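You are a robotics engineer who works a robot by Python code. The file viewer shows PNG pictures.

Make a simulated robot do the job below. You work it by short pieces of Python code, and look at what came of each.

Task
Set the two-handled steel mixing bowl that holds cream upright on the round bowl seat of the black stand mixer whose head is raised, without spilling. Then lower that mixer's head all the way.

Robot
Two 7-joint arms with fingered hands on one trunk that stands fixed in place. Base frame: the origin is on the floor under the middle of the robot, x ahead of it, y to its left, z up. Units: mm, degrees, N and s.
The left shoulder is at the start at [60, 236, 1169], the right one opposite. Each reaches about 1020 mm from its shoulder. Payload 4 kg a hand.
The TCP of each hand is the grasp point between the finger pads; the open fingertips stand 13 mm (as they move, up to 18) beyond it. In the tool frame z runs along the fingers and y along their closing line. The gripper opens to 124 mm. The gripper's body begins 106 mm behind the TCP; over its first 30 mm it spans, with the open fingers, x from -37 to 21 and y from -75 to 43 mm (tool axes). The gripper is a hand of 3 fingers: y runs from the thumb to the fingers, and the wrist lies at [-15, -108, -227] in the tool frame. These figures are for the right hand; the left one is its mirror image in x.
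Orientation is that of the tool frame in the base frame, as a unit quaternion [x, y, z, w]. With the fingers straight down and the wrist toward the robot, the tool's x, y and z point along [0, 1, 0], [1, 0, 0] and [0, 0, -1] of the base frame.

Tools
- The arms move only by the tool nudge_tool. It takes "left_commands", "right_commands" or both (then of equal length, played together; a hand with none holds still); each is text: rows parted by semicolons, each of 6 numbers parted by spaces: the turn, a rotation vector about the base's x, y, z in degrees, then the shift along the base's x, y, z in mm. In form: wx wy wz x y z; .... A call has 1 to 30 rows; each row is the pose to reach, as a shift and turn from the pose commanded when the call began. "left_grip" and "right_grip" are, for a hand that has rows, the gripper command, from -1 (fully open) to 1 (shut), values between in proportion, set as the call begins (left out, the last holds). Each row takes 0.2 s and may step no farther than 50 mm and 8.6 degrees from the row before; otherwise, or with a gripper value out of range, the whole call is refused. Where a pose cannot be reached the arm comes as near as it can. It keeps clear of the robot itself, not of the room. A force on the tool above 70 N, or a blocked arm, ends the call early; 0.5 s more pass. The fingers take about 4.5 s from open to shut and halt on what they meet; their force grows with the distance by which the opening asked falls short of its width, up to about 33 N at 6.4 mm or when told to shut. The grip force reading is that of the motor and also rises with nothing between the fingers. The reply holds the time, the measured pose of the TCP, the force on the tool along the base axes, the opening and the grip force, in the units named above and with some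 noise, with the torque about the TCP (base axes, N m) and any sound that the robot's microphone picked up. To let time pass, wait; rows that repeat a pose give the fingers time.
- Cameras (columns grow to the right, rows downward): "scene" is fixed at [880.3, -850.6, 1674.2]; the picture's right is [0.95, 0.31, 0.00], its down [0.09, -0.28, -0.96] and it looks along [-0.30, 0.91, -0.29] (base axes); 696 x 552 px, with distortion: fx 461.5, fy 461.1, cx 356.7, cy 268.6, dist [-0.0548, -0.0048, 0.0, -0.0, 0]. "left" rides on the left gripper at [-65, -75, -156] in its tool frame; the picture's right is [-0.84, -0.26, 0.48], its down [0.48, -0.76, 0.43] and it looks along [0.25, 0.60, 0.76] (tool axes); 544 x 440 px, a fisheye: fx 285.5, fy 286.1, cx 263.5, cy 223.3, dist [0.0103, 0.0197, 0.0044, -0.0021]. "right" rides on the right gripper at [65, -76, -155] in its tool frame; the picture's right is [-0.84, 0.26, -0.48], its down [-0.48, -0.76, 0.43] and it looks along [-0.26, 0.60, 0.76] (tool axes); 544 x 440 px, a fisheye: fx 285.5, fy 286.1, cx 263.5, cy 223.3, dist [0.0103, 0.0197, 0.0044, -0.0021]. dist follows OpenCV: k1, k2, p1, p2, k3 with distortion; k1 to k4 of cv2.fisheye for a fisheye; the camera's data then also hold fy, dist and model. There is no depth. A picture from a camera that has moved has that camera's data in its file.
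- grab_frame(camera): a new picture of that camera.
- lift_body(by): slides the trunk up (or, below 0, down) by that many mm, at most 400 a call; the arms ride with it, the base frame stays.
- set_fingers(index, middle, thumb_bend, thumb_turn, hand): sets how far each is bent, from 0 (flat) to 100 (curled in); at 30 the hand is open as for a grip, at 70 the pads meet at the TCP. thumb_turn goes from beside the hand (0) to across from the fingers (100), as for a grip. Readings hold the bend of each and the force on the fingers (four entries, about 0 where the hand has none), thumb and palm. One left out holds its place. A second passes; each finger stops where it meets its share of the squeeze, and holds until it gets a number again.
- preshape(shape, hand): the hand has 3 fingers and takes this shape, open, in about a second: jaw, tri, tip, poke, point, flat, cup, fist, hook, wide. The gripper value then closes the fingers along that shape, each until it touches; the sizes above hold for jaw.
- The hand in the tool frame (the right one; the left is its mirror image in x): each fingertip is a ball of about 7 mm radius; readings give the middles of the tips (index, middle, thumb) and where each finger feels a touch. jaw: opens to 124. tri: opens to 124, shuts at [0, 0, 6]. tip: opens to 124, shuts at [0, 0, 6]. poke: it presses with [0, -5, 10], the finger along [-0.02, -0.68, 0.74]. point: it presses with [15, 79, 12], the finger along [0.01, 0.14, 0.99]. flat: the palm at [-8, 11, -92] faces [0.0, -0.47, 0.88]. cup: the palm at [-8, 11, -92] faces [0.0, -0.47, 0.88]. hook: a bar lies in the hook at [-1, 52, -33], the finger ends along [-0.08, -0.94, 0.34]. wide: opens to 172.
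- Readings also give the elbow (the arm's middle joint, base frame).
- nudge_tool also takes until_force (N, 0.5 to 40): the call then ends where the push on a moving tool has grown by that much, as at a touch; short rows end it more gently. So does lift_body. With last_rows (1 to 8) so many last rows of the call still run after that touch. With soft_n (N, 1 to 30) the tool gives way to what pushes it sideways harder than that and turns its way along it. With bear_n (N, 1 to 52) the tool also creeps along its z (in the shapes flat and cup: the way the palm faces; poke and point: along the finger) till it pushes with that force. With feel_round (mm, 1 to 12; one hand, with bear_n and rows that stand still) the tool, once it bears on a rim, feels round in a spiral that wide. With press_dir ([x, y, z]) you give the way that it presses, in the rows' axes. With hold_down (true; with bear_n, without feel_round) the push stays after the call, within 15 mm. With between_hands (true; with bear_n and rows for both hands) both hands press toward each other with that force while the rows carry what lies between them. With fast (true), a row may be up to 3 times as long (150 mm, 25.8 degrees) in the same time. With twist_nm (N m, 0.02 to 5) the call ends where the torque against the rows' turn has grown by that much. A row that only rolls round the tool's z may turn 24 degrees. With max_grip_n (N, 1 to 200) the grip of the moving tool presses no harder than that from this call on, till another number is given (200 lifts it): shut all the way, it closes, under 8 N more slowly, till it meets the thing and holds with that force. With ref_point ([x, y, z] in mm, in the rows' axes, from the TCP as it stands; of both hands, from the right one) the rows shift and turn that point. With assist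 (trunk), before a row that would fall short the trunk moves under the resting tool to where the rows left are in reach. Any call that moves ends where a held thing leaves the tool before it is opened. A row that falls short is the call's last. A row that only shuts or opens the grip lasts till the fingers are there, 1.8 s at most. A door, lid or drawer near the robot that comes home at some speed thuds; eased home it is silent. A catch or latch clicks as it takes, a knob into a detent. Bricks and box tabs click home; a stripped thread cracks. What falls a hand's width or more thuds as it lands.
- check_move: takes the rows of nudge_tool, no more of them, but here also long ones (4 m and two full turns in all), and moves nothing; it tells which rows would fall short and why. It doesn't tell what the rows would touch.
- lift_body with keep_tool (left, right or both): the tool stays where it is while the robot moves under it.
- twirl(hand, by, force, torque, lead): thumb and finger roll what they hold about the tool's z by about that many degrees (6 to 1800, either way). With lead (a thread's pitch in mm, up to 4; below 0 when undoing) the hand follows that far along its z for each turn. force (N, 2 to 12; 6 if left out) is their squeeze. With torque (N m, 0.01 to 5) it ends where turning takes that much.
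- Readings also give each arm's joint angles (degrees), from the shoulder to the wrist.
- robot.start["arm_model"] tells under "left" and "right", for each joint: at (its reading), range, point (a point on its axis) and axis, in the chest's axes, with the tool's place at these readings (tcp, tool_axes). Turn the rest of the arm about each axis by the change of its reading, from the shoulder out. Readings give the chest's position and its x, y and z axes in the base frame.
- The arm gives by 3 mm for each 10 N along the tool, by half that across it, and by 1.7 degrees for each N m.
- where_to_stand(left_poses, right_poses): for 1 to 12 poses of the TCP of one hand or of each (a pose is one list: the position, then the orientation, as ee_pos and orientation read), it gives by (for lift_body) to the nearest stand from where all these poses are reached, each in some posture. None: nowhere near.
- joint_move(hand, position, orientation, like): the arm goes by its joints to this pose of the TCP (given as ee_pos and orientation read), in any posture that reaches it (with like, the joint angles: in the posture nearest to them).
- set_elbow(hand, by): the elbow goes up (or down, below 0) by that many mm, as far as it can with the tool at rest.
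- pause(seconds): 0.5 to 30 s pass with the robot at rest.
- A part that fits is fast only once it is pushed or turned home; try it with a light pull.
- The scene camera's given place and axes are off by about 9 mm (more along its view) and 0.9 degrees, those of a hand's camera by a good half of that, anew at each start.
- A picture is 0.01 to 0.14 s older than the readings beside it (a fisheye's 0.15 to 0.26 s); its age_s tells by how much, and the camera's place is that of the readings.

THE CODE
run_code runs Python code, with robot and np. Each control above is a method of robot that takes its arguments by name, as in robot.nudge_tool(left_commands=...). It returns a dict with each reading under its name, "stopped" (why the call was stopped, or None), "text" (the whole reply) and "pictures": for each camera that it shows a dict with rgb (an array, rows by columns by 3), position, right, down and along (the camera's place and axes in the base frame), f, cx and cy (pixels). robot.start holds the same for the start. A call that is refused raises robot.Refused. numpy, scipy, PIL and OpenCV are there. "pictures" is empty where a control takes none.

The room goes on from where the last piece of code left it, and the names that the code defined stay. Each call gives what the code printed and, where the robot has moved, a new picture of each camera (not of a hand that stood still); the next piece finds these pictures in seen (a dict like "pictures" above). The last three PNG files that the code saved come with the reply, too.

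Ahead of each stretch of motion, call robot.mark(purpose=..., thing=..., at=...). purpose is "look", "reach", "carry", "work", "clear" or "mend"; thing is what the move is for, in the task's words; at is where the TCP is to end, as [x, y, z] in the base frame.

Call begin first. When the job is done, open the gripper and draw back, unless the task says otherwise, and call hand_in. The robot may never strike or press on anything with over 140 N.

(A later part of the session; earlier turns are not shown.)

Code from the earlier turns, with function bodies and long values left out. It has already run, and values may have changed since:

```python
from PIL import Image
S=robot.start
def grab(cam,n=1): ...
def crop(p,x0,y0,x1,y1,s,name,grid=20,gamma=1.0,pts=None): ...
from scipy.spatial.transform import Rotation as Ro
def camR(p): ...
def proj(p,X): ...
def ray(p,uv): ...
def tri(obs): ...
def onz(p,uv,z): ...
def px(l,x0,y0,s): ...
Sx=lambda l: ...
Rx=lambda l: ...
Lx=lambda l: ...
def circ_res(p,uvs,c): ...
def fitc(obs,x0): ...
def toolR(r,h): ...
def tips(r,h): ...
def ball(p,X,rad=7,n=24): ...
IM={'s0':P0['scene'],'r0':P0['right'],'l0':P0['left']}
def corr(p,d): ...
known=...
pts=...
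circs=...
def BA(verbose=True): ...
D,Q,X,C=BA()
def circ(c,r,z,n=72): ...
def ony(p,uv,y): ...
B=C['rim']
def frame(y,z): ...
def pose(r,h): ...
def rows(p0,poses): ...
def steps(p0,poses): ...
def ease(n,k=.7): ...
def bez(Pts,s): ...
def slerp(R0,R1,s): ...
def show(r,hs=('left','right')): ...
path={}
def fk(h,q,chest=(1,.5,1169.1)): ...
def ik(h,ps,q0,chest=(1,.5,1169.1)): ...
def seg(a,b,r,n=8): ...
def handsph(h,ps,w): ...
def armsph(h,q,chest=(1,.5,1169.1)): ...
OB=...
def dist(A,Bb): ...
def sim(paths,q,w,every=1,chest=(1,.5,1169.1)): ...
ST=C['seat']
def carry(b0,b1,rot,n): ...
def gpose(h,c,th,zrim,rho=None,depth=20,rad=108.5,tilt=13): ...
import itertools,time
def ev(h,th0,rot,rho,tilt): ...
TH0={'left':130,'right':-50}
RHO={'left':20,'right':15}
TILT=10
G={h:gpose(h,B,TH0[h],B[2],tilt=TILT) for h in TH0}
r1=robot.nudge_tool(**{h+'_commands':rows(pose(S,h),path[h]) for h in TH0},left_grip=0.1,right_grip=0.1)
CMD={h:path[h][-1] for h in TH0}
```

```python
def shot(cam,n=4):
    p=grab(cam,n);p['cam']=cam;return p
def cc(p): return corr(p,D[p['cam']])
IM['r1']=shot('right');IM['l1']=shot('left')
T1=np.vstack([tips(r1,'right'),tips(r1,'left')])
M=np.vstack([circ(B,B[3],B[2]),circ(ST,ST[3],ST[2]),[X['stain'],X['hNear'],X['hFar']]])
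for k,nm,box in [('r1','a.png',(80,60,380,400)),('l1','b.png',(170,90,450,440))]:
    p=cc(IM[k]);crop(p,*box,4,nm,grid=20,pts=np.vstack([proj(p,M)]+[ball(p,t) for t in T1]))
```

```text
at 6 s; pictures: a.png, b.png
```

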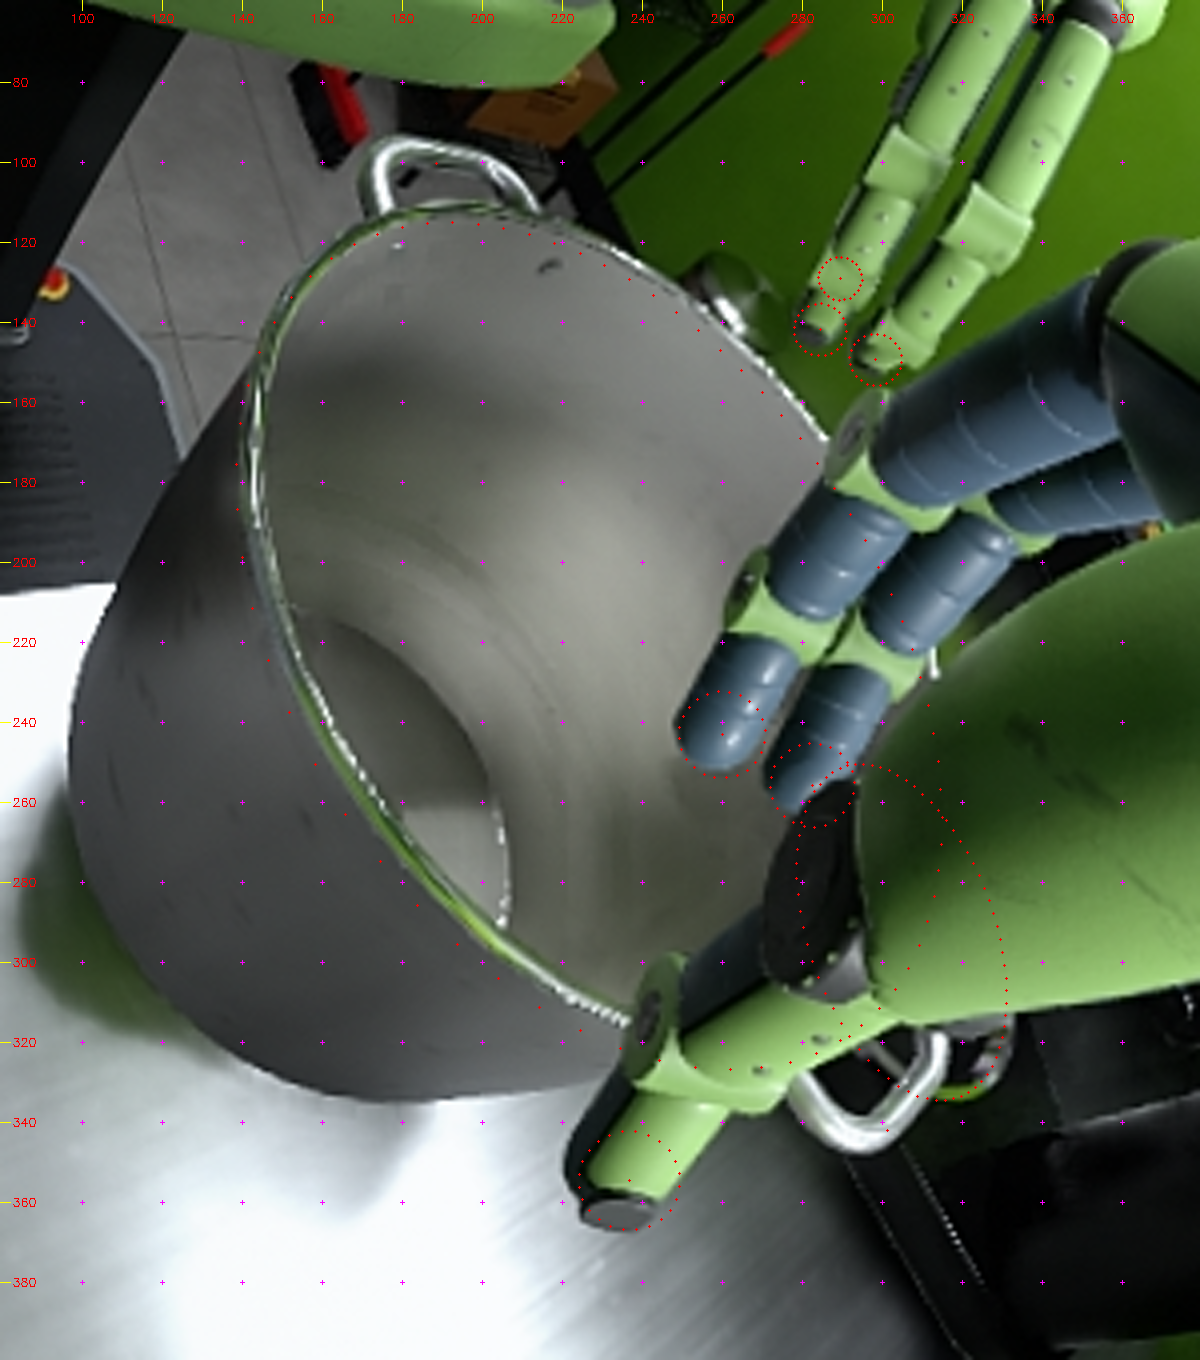

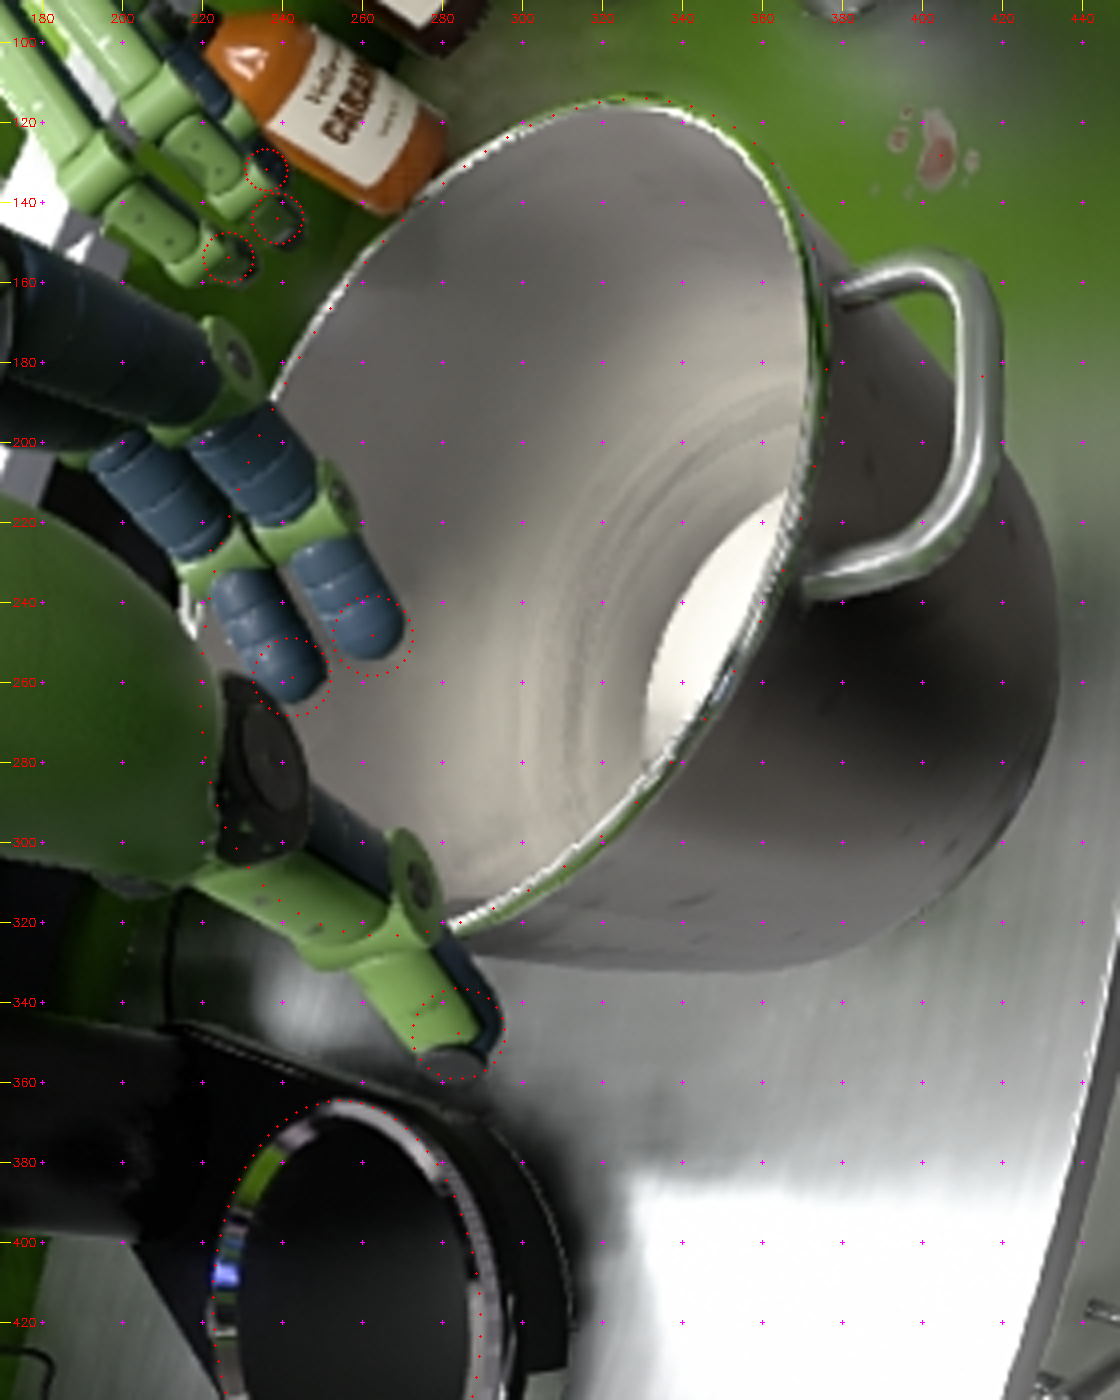

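```python
A1=lambda l:px(l,80,60,4);B1=lambda l:px(l,170,90,4)
circs['rim']['r1']=A1([(470,207),(380,220),(310,272),(265,355),(254,470),(268,590),(310,705),(370,810),(440,897),(520,968),(610,1017),(560,225),(630,260),(750,350),(820,430),(934,665)])
circs['rim']['l1']=B1([(630,98),(520,135),(420,200),(330,305),(278,395),(720,118),(785,200),(815,320),(812,450),(780,570),(725,690),(650,790),(560,870),(460,923)])
circs['seat']['l1']=B1([(335,1103),(280,1125),(238,1180),(216,1260),(217,1350),(400,1120),(450,1180),(478,1280),(478,1380)])
pts['stain']['l1']=B1([(937,160)])[0]
known+= [('r1',T1[0],A1([(715,728)])[0],1.5),('r1',T1[2],A1([(615,1180)])[0],3),('r1',T1[3],A1([(820,322)])[0],1.2),('r1',T1[4],A1([(878,350)])[0],1.2),
 ('l1',T1[3],B1([(367,622)])[0],1.5),('l1',T1[4],B1([(290,665)])[0],1.5),('l1',T1[5],B1([(456,1032)])[0],3),('l1',T1[0],B1([(280,220)])[0],1.2),('l1',T1[1],B1([(230,258)])[0],1.2)]
D,Q,X,C=BA()
```

```text
rms 0.7599539958205092
{'scene': array([ 1.67,  3.42, 13.57,  0.74, -1.21,  0.19]), 'right': array([ 2.93,  0.47, 19.96,  0.4 ,  0.22,  0.36]), 'left': array([ 4.62, -1.33,  1.33,  0.15,  0.19, -0.2 ])}
s0 [-0.8  0.1] s0 [-0.3  0.1] s0 [-0.1  0.1] s0 [ 0.2 -0. ] s0 [-0.1  0.4] s0 [0.  0.3] r0 [ 0.1 -2.2] r0 [-0.1 -0.5] r0 [-1.8  2.4] l0 [ 0.4 -1.4] l0 [ 0.3 -1.4] l0 [-2.1  0.5] l0 [-0.7 -0.1] l0 [-0.7  0.7] r1 [1.3 0.9] r1 [2.  1.2] r1 [0.9 0.7] r1 [0.4 1.3] l1 [1.2 2.8] l1 [0.5 2.2] l1 [-0.1 -1.3] l1 [-0.3 -0.7] l1 [ 0.  -0.5] 
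signTL [1097.47  133.27 1381.36] [[-0.1, 0.3], [-0.1, -0.6], [0.2, -0.2]]
signTR [1098.85 -156.66 1381.66] [[-0.2, 0.3], [0.4, -0.5], [-0.3, -0.1]]
signBR [1177.07 -157.65 1122.82] [[0.0, -0.0], [-0.1, 0.3], [-0.1, -0.2]]
plateFR [1049.8  -122.1  1119.64] [[0.1, -0.1], [-0.1, 0.2], [0.1, 0.0]]
plateFL [1049.09   97.48 1119.52] [[-0.1, 0.1], [0.1, -0.3]]
rodtop [1148.18  -12.12 1186.05] [[0.0, -0.0], [0.2, 0.2], [-0.2, 0.2]]
beatJ [ 779.54  154.31 1341.65] [[0.2, -0.2], [-0.0, -0.1], [0.4, 0.3]]
beatR1 [ 747.28   97.21 1323.48] [[-0.1, 0.0], [-0.0, 0.2], [-0.3, -0.2]]
beatL1 [ 749.45  212.29 1326.51] [[0.1, -0.2], [0.2, 0.2]]
beatR2 [ 695.92  107.91 1291.49] [[0.0, -0.2], [0.1, 0.1]]
beatL2 [ 699.2   206.19 1292.  ] [[-0.0, 0.0], [-0.0, -0.0]]
beatR3 [ 667.24  140.23 1270.23] [[-0.2, 0.2], [-0.1, -0.5], [0.3, 0.1]]
beatL3 [ 666.83  176.05 1273.16] [[0.1, -0.3], [0.2, 0.2]]
beatTop [ 841.39  151.11 1386.77] [[2.0, -2.3], [-0.4, 0.5], [1.1, 0.4]]
stain [ 596.1  -368.72  909.7 ] [[-0.1, -0.1], [-0.6, -0.2], [0.2, -0.2]]
hFar [ 746.   -125.44 1102.91] [[1.0, -0.3], [-0.3, 0.6], [0.9, 0.1]]
hNear [ 470.95 -139.67 1107.36] [[0.3, -0.1], [0.2, 1.1], [-0.4, -0.0]]
{'rim': array([ 607.79, -132.2 , 1114.06,  109.3 ]), 'seat': array([746.62, 152.63, 959.99,  90.21])} [0.48 0.46 0.47 0.27 1.52 1.4  1.56 0.66]
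at 6 s; pictures: none, as the robot has not moved
```

```python
B=C['rim'].copy();ST=C['seat'].copy()
G={h:gpose(h,B,TH0[h],B[2],tilt=TILT,rad=107.8,depth=21) for h in TH0}
path={h:[(bez([pose(r1,h)[0],G[h][0]],s),slerp(pose(r1,h)[1],G[h][1],s)) for s in ease(6)] for h in TH0}
robot.mark(purpose='reach',thing='two-handled steel mixing bowl that holds cream',at=G['right'][0].round().tolist())
r2=robot.nudge_tool(**{h+'_commands':rows(pose(r1,h),path[h]) for h in TH0},left_grip=0.55,right_grip=0.55)
show(r2)
ok=r2['stopped'] is None and all(np.linalg.norm(r2[h+'_contact_force'])<3 for h in TH0)
if ok:
    Z='0 0 0 0 0 0'
    r3=robot.nudge_tool(left_commands=Z,right_commands=Z,left_grip=1,right_grip=1)
    show(r3)
print(G['left'][0],G['right'][0])
```

```text
t 7.8 stopped None
left_ee_pos: [537.7, -50.7, 1096.2]
left_orientation: [0.927, 0.32, 0.192, 0.021]
left_contact_force: [0.2, -0.8, -0.1]
left_torque: [0.0, -0.01, -0.02]
left_width: 28.6
left_grip_force: 0.1
left_shape: jaw
left_bend: [61.0, 61.0, 60.0, 100.0]
left_finger forces: [0.0, 0.0, 0.0, 0.0, 0.1, 0.0]
left_fingertips: [[-8.6, 21.4, 4.9], [8.9, 20.8, 5.8], [-0.5, -21.8, 7.7]]
left_joint angles: [3.7, 31.9, 46.5, 126.3, -113.8, 35.6, 67.5]
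left_elbow: [294.1, 331.9, 1478.1]
right_ee_pos: [677.2, -213.9, 1092.6]
right_orientation: [-0.35, 0.924, 0.126, 0.094]
right_contact_force: [1.0, 0.3, -0.1]
right_torque: [0.01, -0.04, -0.01]
right_width: 27.8
right_grip_force: 0.0
right_shape: jaw
right_bend: [61.0, 61.0, 61.0, 100.0]
right_finger forces: [0.0, 0.1, 0.1, 0.0, 0.1, 0.0]
right_fingertips: [[8.0, 20.3, 5.2], [-8.9, 21.1, 4.8], [-0.6, -21.8, 8.5]]
right_joint angles: [7.9, 46.9, 5.0, 62.2, 18.8, 93.5, -139.4]
right_elbow: [375.9, -354.0, 1380.3]
left joints allow a turn about the tool's z of: [10.0, -130.0]
right joints allow a turn about the tool's z of: [220.0, -60.0]
trunk travel left (down, up): [-532.0, 58.0]
chest position: [4.0, -0.1, 1168.6]
t 9.6 stopped None
left_ee_pos: [537.1, -51.7, 1095.6]
left_orientation: [0.927, 0.318, 0.195, 0.03]
left_contact_force: [-2.4, 1.9, 0.9]
left_mean force: [-0.66, 0.6, 0.16]
left_torque: [-0.49, -0.37, -0.27]
left_width: 6.6
left_grip_force: 33.1
left_shape: jaw
left_bend: [69.0, 69.0, 73.0, 100.0]
left_finger forces: [19.7, 11.3, 0.0, 0.0, 35.5, 0.1]
left_fingertips: [[-6.9, 8.1, 4.8], [8.7, 9.1, 5.4], [0.6, -4.7, 9.3]]
left_touch: [[-6.6, 4.5, 4.0], [8.8, 4.8, 4.2], [-2.0, 3.8, -17.5]]
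left_joint angles: [4.6, 32.0, 47.1, 127.2, -116.7, 35.4, 69.7]
left_elbow: [297.9, 336.6, 1476.8]
right_ee_pos: [677.2, -215.3, 1092.5]
right_orientation: [-0.35, 0.923, 0.133, 0.091]
right_contact_force: [3.4, -2.6, -0.5]
right_mean force: [0.68, -0.49, 0.08]
right_torque: [0.49, 0.4, 0.17]
right_width: 6.3
right_grip_force: 32.6
right_shape: jaw
right_bend: [69.0, 70.0, 73.0, 100.0]
right_finger forces: [20.7, 10.8, 0.0, 0.0, 35.3, 0.1]
right_fingertips: [[6.5, 8.8, 5.3], [-9.0, 7.7, 3.5], [-1.3, -5.4, 9.4]]
right_touch: [[6.8, 4.9, 4.4], [-8.6, 3.5, 4.1], [1.8, 4.8, -17.9]]
right_joint angles: [8.3, 47.5, 5.2, 61.4, 19.3, 94.5, -139.5]
right_elbow: [376.1, -357.5, 1380.5]
left joints allow a turn about the tool's z of: [10.0, -130.0]
right joints allow a turn about the tool's z of: [220.0, -60.0]
trunk travel left (down, up): [-532.0, 58.0]
chest position: [4.3, -0.3, 1168.5]
[ 537.82  -48.82 1093.06] [ 677.75 -215.58 1093.06]
at 10 s; pictures: scene, right, left
```

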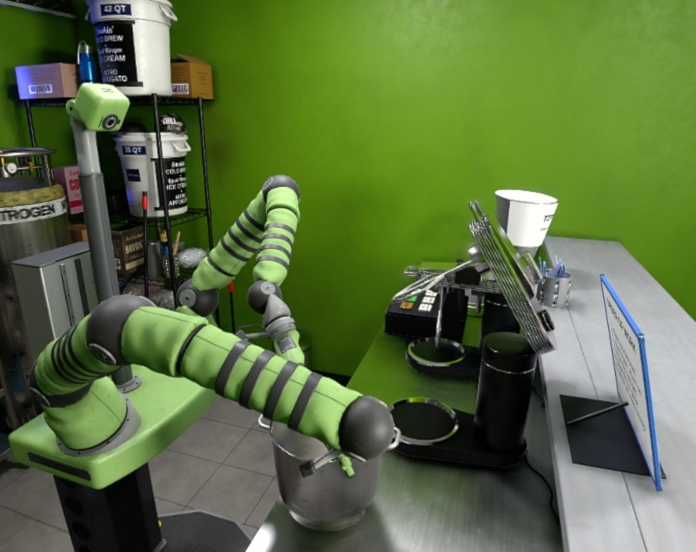

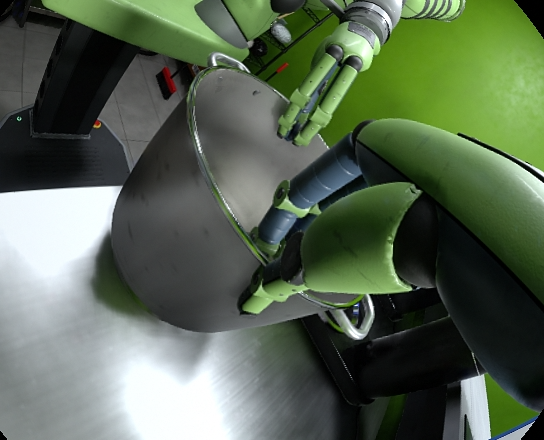

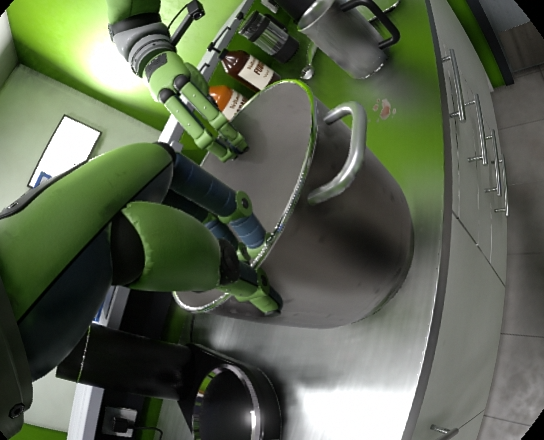

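```python
IM['r2']=shot('right');IM['l2']=shot('left')
H0={h:pose(r3,h) for h in TH0}
def held(h,c,a,H=None,b=None):
    H=H0 if H is None else H; b=B[:3] if b is None else b
    Rz=Ro.from_euler('z',a,degrees=True).as_matrix();return c+Rz@(H[h][0]-b),Rz@H[h][1]
lift=[(B[:3]+[0,0,z],0) for z in (2,7,15,25,34,40)]
b0=lift[-1][0];b1=np.r_[ST[:2],B[2]+58+14]
def carry2(b0,b1,rot,n):
    out=[]
    for s in ease(n,.9):
        c=bez([b0,b0+[0,20,35],b0+[-10,140,36],[b0[0]-20,b1[1],b1[2]],b1+[-90,0,0],b1],s)
        u=np.clip(s/.92,0,1);out.append((c,rot*(3*u*u-2*u**3)))
    return out
cr=carry2(b0,b1,-52,28)
cp={h:[held(h,c,a) for c,a in [lift[-1]]+cr] for h in TH0}
print(robot.check_move(**{h+'_commands':rows(H0[h],cp[h]) for h in TH0})['text'])
sim(cp,{h:r3[h+'_joint angles'] for h in TH0},5,4)
robot.mark(purpose='carry',thing='two-handled steel mixing bowl that holds cream',at=(cp['right'][-1][0]-[0,0,27]).round().tolist())
r4=robot.nudge_tool(**{h+'_commands':rows(H0[h],[held(h,c,a) for c,a in lift]) for h in TH0})
show(r4)
IM['r3']=shot('right');IM['l3']=shot('left')
crop(IM['r2'],160,40,400,360,3,'a.png',grid=0);crop(IM['r3'],160,40,400,360,3,'b.png',grid=0)
Image.fromarray(np.hstack([np.array(Image.open('a.png')),np.array(Image.open('b.png'))])).save('a.png');import os;os.remove('b.png')
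```

```text
every row is in reach
left fingertips at the last pose, as now bent (base frame): [[760.0, 252.0, 1160.0], [774.0, 248.0, 1166.0], [772.0, 261.0, 1157.0]]
right fingertips at the last pose, as now bent (base frame): [[720.0, 57.0, 1159.0], [735.0, 53.0, 1164.0], [726.0, 43.0, 1155.0]]
0 l [ 537.  -52. 1136.] [   4.   28.   47.  124. -106.   32.   61.] e0 elb [ 270.  337. 1494.] {'beater': 214, 'head': 370, 'col': 370, 'mix2': 390} 
0 r [ 677. -215. 1132.] [   8.   47.    6.   57.   19.   98. -136.] e0 elb [ 374. -355. 1386.] {'beater': 304, 'head': 387, 'col': 367, 'mix2': 644} 134
4 l [ 538.  -40. 1146.] [   3.   24.   45.  124. -103.   28.   58.] e0 elb [ 250.  339. 1506.] {'beater': 207, 'head': 362, 'col': 365, 'mix2': 400} 
4 r [ 676. -206. 1142.] [   8.   46.   10.   58.   18.   97. -134.] e0 elb [ 370. -358. 1389.] {'beater': 292, 'head': 377, 'col': 361, 'mix2': 634} 134
8 l [ 544.   12. 1160.] [ 10.  16.  42. 126. -86.  13.  35.] e0 elb [ 201.  362. 1521.] {'beater': 173, 'head': 332, 'col': 339, 'mix2': 382} 
8 r [ 664. -167. 1157.] [   8.   41.   13.   67.   19.   88. -127.] e0 elb [ 348. -359. 1417.] {'beater': 250, 'head': 347, 'col': 337, 'mix2': 595} 134
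12 l [ 567.  111. 1167.] [ 57.  35.  85. 121. -53.  28. -28.] e0 elb [ 220.  509. 1413.] {'beater': 107, 'head': 287, 'col': 296, 'mix2': 258} 
12 r [ 640.  -92. 1164.] [   5.   33.   16.   84.   23.   66. -117.] e0 elb [ 309. -353. 1458.] {'beater': 181, 'head': 304, 'col': 301, 'mix2': 524} 134
16 l [ 616.  204. 1168.] [ 60.  54.  92. 102. -41.  54. -64.] e0 elb [ 253.  560. 1301.] {'beater': 55, 'head': 248, 'col': 251, 'mix2': 135} 
16 r [ 627.  -11. 1165.] [  -2.   29.   17.   96.   25.   42. -102.] e0 elb [ 285. -332. 1485.] {'beater': 117, 'head': 266, 'col': 268, 'mix2': 444} 134
20 l [ 681.  249. 1168.] [ 50.  59.  87.  79. -35.  73. -84.] e0 elb [ 310.  528. 1276.] {'beater': 37, 'head': 210, 'col': 199, 'mix2': 70} 
20 r [ 649.   36. 1165.] [ -9.  31.  15.  95.  22.  30. -87.] e0 elb [ 294. -301. 1486.] {'beater': 64, 'head': 229, 'col': 227, 'mix2': 393} 134
24 l [ 739.  258. 1168.] [ 39.  61.  79.  59. -32.  82. -93.] e0 elb [ 358.  478. 1278.] {'beater': 32, 'head': 169, 'col': 151, 'mix2': 51} 
24 r [ 696.   46. 1165.] [-10.  37.  14.  86.  17.  32. -81.] e0 elb [ 324. -282. 1466.] {'beater': 31, 'head': 187, 'col': 178, 'mix2': 370} 134
28 l [ 767.  258. 1168.] [ 32.  62.  72.  49. -29.  85. -98.] e0 elb [ 381.  445. 1283.] {'beater': 39, 'head': 149, 'col': 126, 'mix2': 50} 
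28 r [ 724.   47. 1164.] [ -9.  41.  15.  79.  13.  35. -79.] e0 elb [ 343. -277. 1448.] {'beater': 29, 'head': 165, 'col': 151, 'mix2': 364} 134
t 11.3 stopped None
left_ee_pos: [537.3, -50.7, 1131.9]
left_orientation: [0.928, 0.317, 0.192, 0.032]
left_contact_force: [-1.9, 1.5, -4.4]
left_torque: [-0.51, -0.43, -0.31]
left_width: 7.1
left_grip_force: 32.7
left_shape: jaw
left_bend: [69.0, 68.0, 74.0, 100.0]
left_finger forces: [21.6, 12.3, 0.1, 0.1, 37.1, 0.0]
left_fingertips: [[-6.6, 9.3, 4.8], [8.7, 9.7, 4.9], [0.6, -4.7, 9.3]]
left_touch: [[-5.8, 4.6, 5.7], [8.9, 4.9, 4.6], [-1.5, 5.1, -18.7]]
left_joint angles: [3.9, 27.2, 47.5, 125.0, -106.6, 32.0, 62.1]
left_elbow: [265.8, 338.5, 1493.8]
right_ee_pos: [677.2, -215.8, 1128.9]
right_orientation: [-0.35, 0.923, 0.132, 0.089]
right_contact_force: [1.8, -1.7, -5.6]
right_torque: [0.49, 0.32, 0.09]
right_width: 6.1
right_grip_force: 32.6
right_shape: jaw
right_bend: [69.0, 69.0, 73.0, 100.0]
right_finger forces: [20.8, 10.5, 0.0, 0.1, 34.6, 0.0]
right_fingertips: [[6.5, 8.8, 5.3], [-7.5, 8.3, 4.5], [-1.3, -5.4, 9.4]]
right_touch: [[7.6, 4.7, 3.5], [-7.3, 4.4, 4.3], [2.1, 5.1, -18.2]]
right_joint angles: [7.5, 45.9, 5.9, 58.8, 19.5, 97.9, -136.6]
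right_elbow: [371.1, -352.3, 1388.5]
left joints allow a turn about the tool's z of: [10.0, -130.0]
right joints allow a turn about the tool's z of: [230.0, -50.0]
trunk travel left (down, up): [-532.0, 58.0]
chest position: [3.4, -0.7, 1167.7]
at 11 s; pictures: scene, right, left, a.png
```

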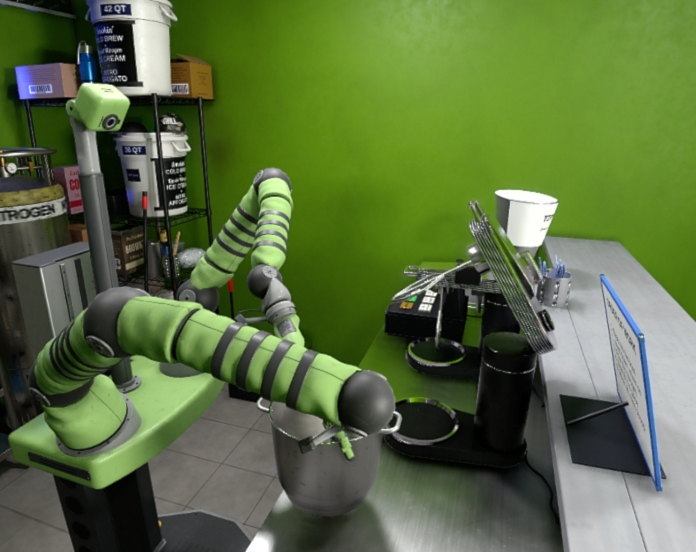

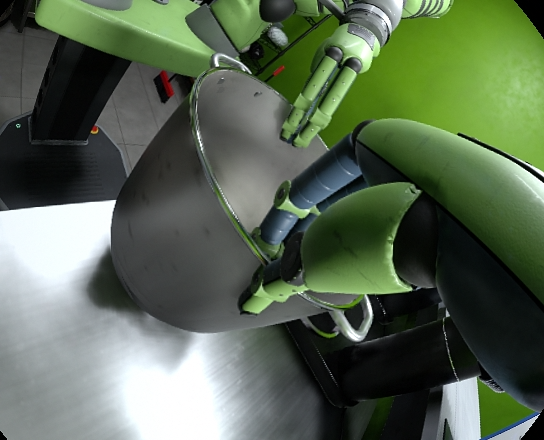

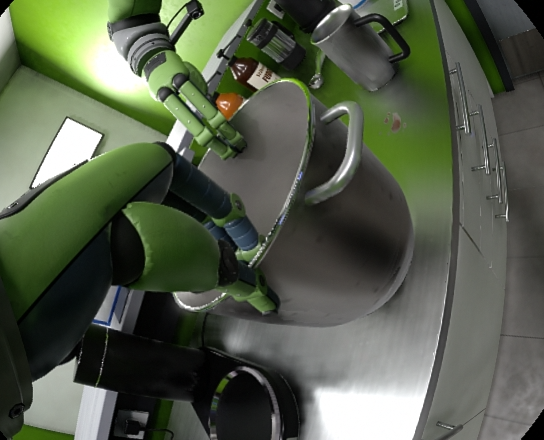

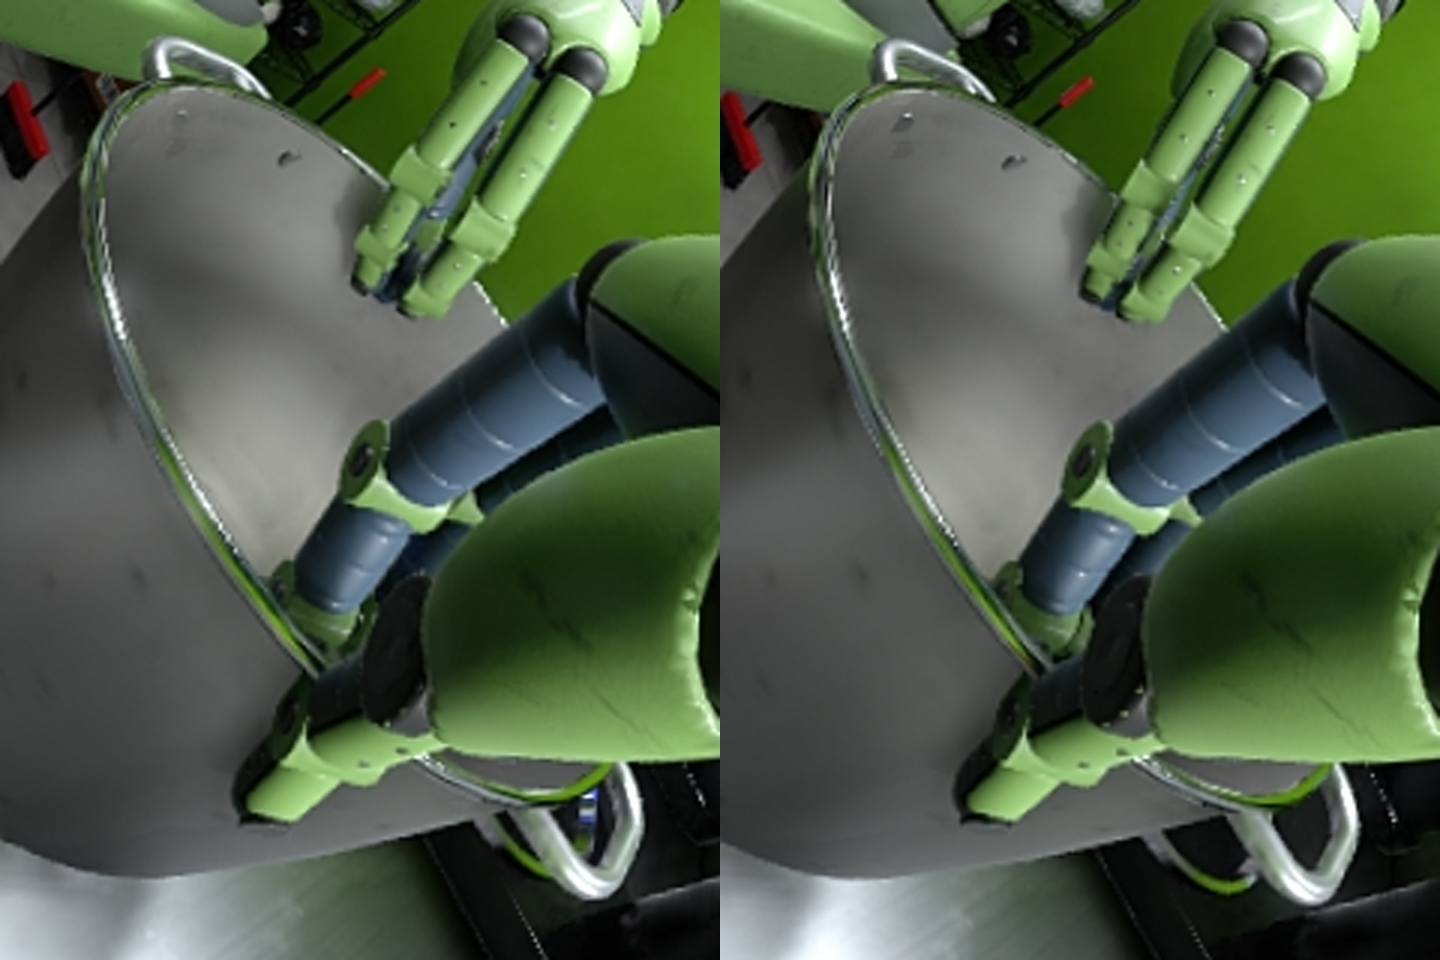

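```python
bm=np.array([632,140,B[2]+58+17])
seg1=[(bez([b0,b0+[0,25,35],[598,0,bm[2]],[595,115,bm[2]],bm],s),-43*s) for s in ease(24,.8)]
cp={h:[held(h,c,a) for c,a in seg1] for h in TH0}
base={h:held(h,b0,0) for h in TH0}
cmd={h+'_commands':rows(base[h],cp[h]) for h in TH0}
t=robot.check_move(**cmd)['text'];print(t)
sim(cp,{h:r4[h+'_joint angles'] for h in TH0},5,6)
if t.startswith('every row'):
    r5=robot.nudge_tool(**cmd);show(r5)
    for h in TH0: print(h,cp[h][-1][0],pose(r5,h)[0]-cp[h][-1][0])
```

```text
every row is in reach
left fingertips at the last pose, as now bent (base frame): [[630.0, 239.0, 1164.0], [644.0, 237.0, 1169.0], [640.0, 251.0, 1160.0]]
right fingertips at the last pose, as now bent (base frame): [[620.0, 42.0, 1162.0], [635.0, 40.0, 1167.0], [629.0, 28.0, 1158.0]]
0 l [ 538.  -50. 1137.] [   3.   27.   47.  124. -105.   31.   60.] e0 elb [ 265.  337. 1497.] {'beater': 211, 'head': 367, 'col': 369, 'mix2': 392} 
0 r [ 676. -215. 1134.] [   8.   46.    7.   58.   19.   98. -136.] e0 elb [ 372. -356. 1388.] {'beater': 303, 'head': 386, 'col': 367, 'mix2': 643} 134
6 l [ 549.    2. 1158.] [ 12.  19.  45. 124. -82.  13.  28.] e0 elb [ 216.  366. 1513.] {'beater': 167, 'head': 326, 'col': 338, 'mix2': 375} 
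6 r [ 660. -182. 1155.] [   9.   39.   12.   70.   21.   86. -128.] e0 elb [ 338. -367. 1425.] {'beater': 265, 'head': 361, 'col': 350, 'mix2': 610} 134
12 l [ 571.  126. 1169.] [ 59.  39.  88. 119. -48.  32. -36.] e0 elb [ 222.  525. 1392.] {'beater': 98, 'head': 281, 'col': 291, 'mix2': 239} 
12 r [ 632.  -81. 1166.] [   4.   31.   16.   88.   24.   62. -115.] e0 elb [ 298. -353. 1468.] {'beater': 173, 'head': 301, 'col': 301, 'mix2': 515} 134
18 l [ 609.  225. 1171.] [ 64.  52.  92. 102. -37.  55. -67.] e0 elb [ 234.  567. 1309.] {'beater': 65, 'head': 258, 'col': 261, 'mix2': 130} 
18 r [ 621.   10. 1167.] [ -3.  30.  19.  96.  24.  41. -99.] e0 elb [ 288. -326. 1484.] {'beater': 103, 'head': 261, 'col': 265, 'mix2': 424} 134
23 l [ 635.  247. 1171.] [ 60.  53.  88.  93. -32.  62. -78.] e0 elb [ 256.  557. 1305.] {'beater': 59, 'head': 243, 'col': 242, 'mix2': 98} 
23 r [ 626.   32. 1168.] [ -4.  30.  20.  97.  21.  34. -92.] e0 elb [ 290. -318. 1485.] {'beater': 83, 'head': 248, 'col': 252, 'mix2': 401} 134
t 16.6 stopped None
left_ee_pos: [636.6, 250.9, 1167.9]
left_orientation: [0.979, -0.042, 0.169, 0.103]
left_contact_force: [-1.6, 2.9, -5.2]
left_torque: [-0.73, 0.05, -0.33]
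left_width: 4.5
left_grip_force: 32.8
left_shape: jaw
left_bend: [68.0, 67.0, 73.0, 100.0]
left_finger forces: [20.1, 12.7, 0.1, 0.1, 36.7, 0.0]
left_fingertips: [[-7.3, 10.1, 5.7], [8.7, 10.7, 4.5], [1.8, -4.2, 8.0]]
left_touch: [[-6.1, 6.2, 4.9], [9.8, 5.5, 4.9], [-3.3, 6.0, -18.6]]
left_joint angles: [60.1, 59.9, 95.5, 93.4, -40.7, 66.4, -72.1]
left_elbow: [263.1, 562.8, 1264.1]
right_ee_pos: [626.7, 33.0, 1168.1]
right_orientation: [0.01, 0.987, 0.091, 0.133]
right_contact_force: [0.9, -3.9, -6.1]
right_torque: [0.67, -0.01, 0.12]
right_width: 5.1
right_grip_force: 33.3
right_shape: jaw
right_bend: [69.0, 69.0, 73.0, 100.0]
right_finger forces: [22.6, 8.8, 0.0, 0.0, 35.3, 0.1]
right_fingertips: [[7.4, 8.9, 4.4], [-8.9, 8.8, 5.6], [-0.4, -4.5, 8.5]]
right_touch: [[8.4, 5.8, 4.0], [-8.2, 4.7, 4.2], [1.8, 6.2, -17.8]]
right_joint angles: [-16.5, 28.4, 3.9, 97.1, 34.1, 37.2, -101.4]
right_elbow: [274.2, -285.6, 1502.2]
left joints allow a turn about the tool's z of: [120.0, -80.0]
right joints allow a turn about the tool's z of: [80.0, -140.0]
trunk travel left (down, up): [-532.0, 58.0]
chest position: [3.0, 0.8, 1168.0]
left [ 635.2   247.08 1170.6 ] [ 1.4   3.82 -2.7 ]
right [ 626.09   31.88 1167.5 ] [0.61 1.12 0.6 ]
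at 17 s; pictures: scene, right, left
```

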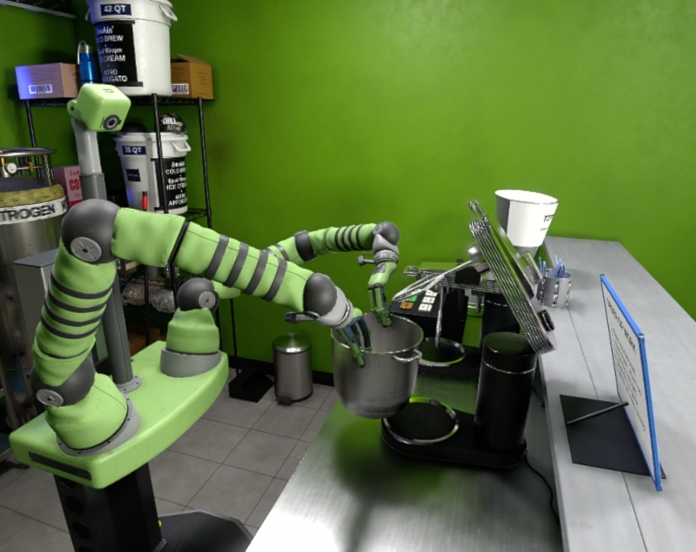

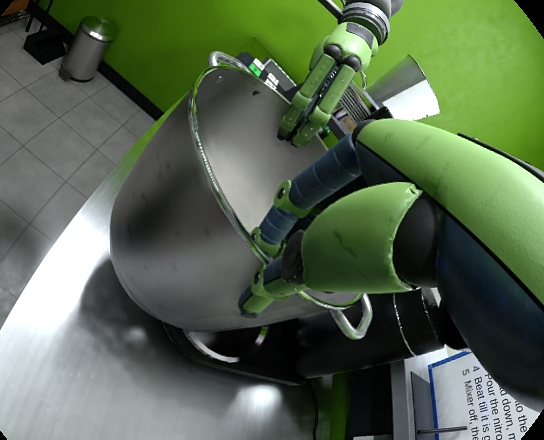

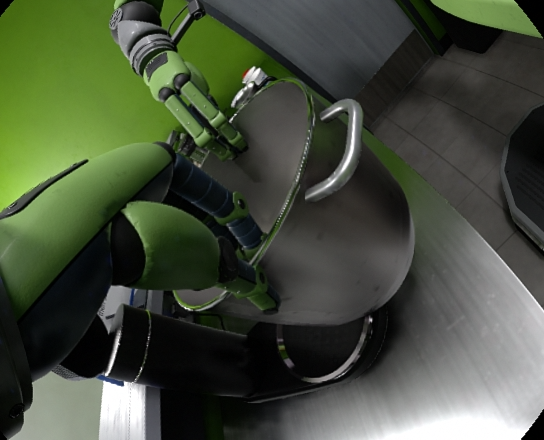

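```python
for k in ('r2','l2','r3','l3'): IM.pop(k,None)
IM['r4']=shot('right');IM['l4']=shot('left');s4=cc(shot('scene'))
bc=bm+np.mean([pose(r5,h)[0]-cp[h][-1][0] for h in TH0],0);print(bc)
M=np.vstack([circ(bc,B[3],bc[2]),circ(ST,ST[3],ST[2])])
crop(cc(IM['r4']),150,280,320,400,8,'a.png',grid=10,gamma=.6,pts=proj(cc(IM['r4']),M))
crop(cc(IM['l4']),235,280,405,410,8,'b.png',grid=10,gamma=.6,pts=proj(cc(IM['l4']),M))
crop(s4,310,270,480,470,7,'c.png',grid=10,gamma=.7,pts=proj(s4,np.vstack([M,circ(bc,87,bc[2]-184)])))
```

```text
[ 633.    142.47 1188.01]
at 17 s; pictures: a.png, b.png, c.png
```

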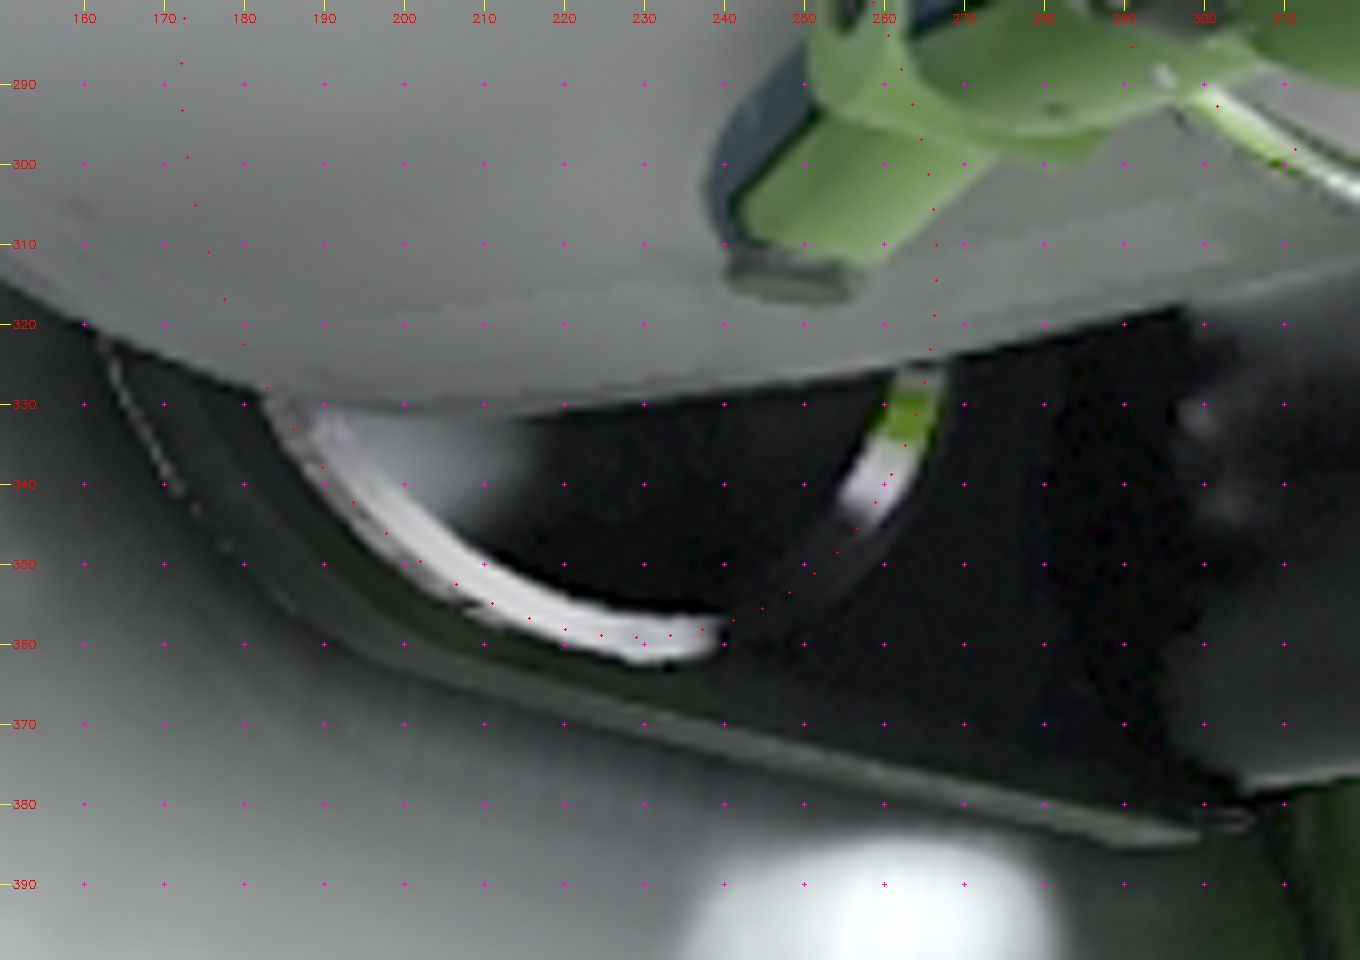

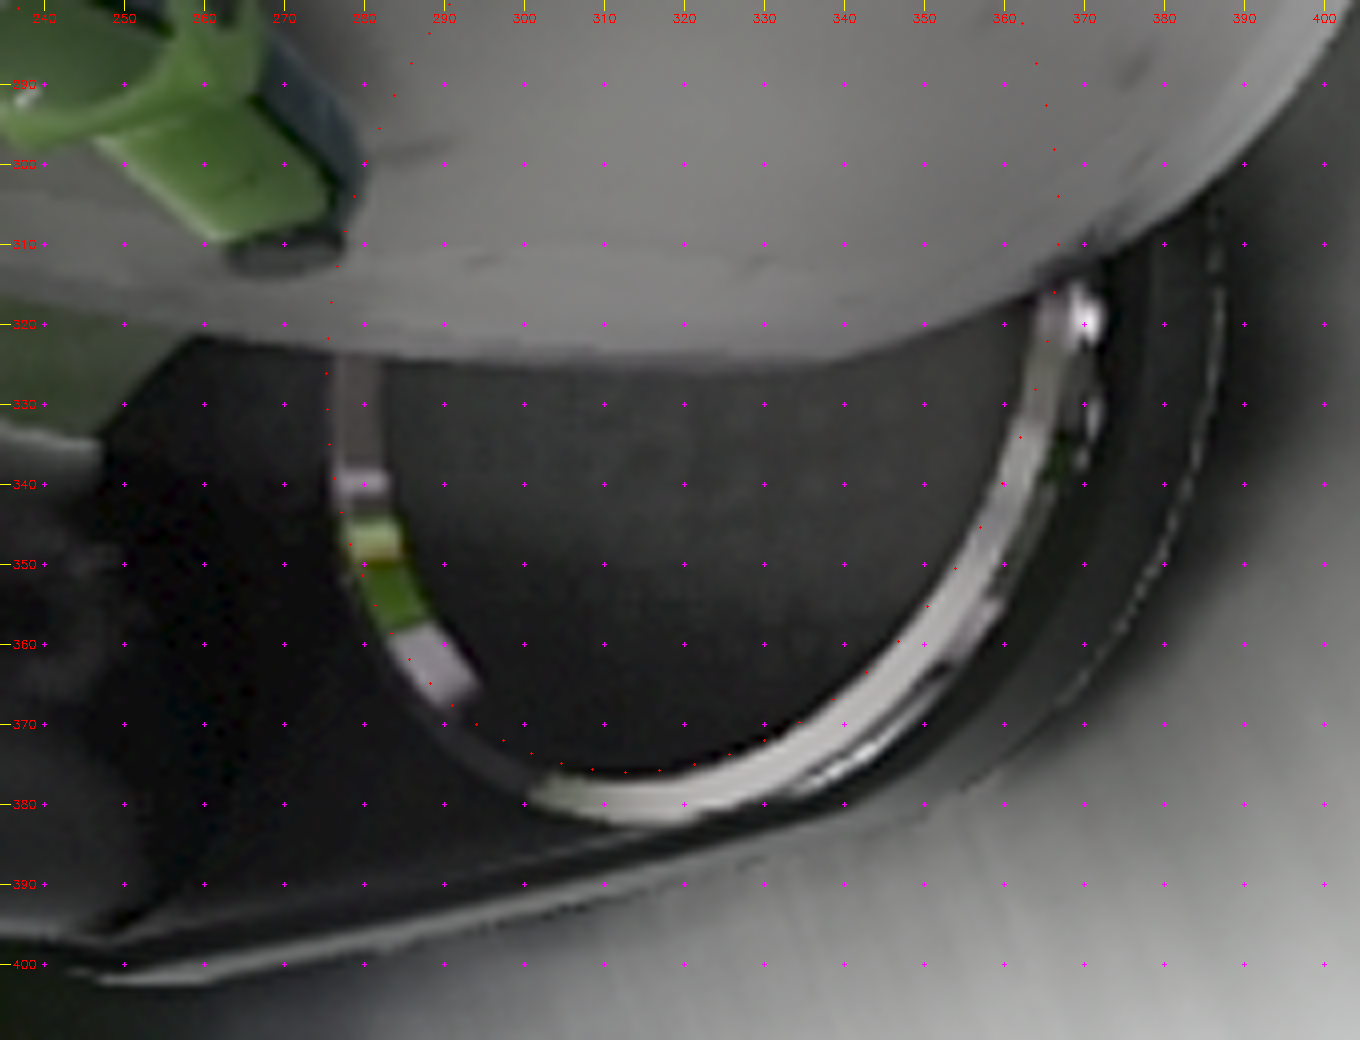

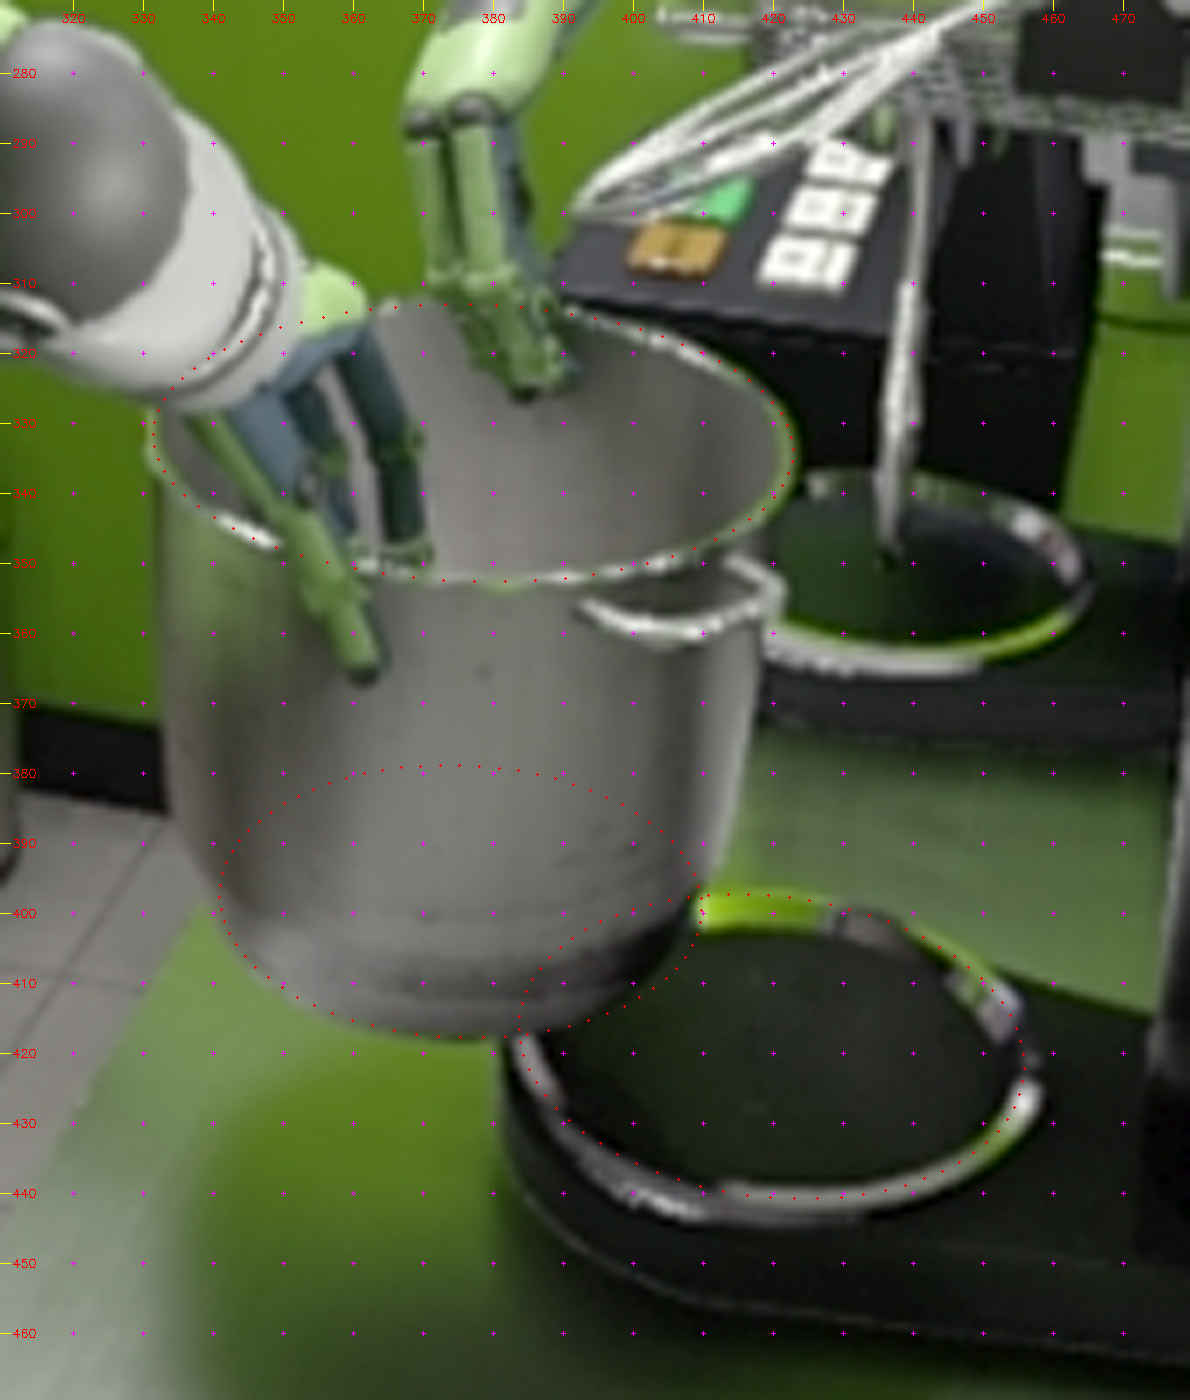

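```python
ra=px([(295,410),(370,495),(450,565),(540,615),(640,638),(710,636),(810,570),(875,485),(910,415)],150,280,8)
la=px([(355,380),(360,480),(390,590),(440,675),(545,790),(640,802),(760,778),(870,705),(960,595),(1025,450),(1055,320)],235,280,8)
l1m=B1([(335,1108),(297,1133),(260,1175),(226,1272),(226,1350),(400,1130),(440,1172),(484,1280),(484,1380)])
sm=px([(760,910),(870,925),(1000,1015),(1025,1100),(980,1158),(820,1200),(680,1190),(580,1140),(525,1050)],310,270,7)
o=[(cc(IM['r4']),ra),(cc(IM['l4']),la),(cc(IM['l1']),l1m),(s4,sm)]
print(fitc(o[:2],ST),fitc(o[:3],ST),fitc(o,ST),fitc([o[0],o[1],o[3]],ST),sep='\n')
```

```text
(array([758.13, 156.02, 945.71,  87.53]), np.float64(0.7931462136927323))
(array([755.99, 156.11, 947.57,  88.1 ]), np.float64(0.8942026618650998))
(array([750.86, 155.83, 952.39,  89.1 ]), np.float64(1.0764944681320434))
(array([750.85, 155.7 , 953.14,  89.26]), np.float64(1.107508836599358))
at 17 s; pictures: none, as the robot has not moved
```

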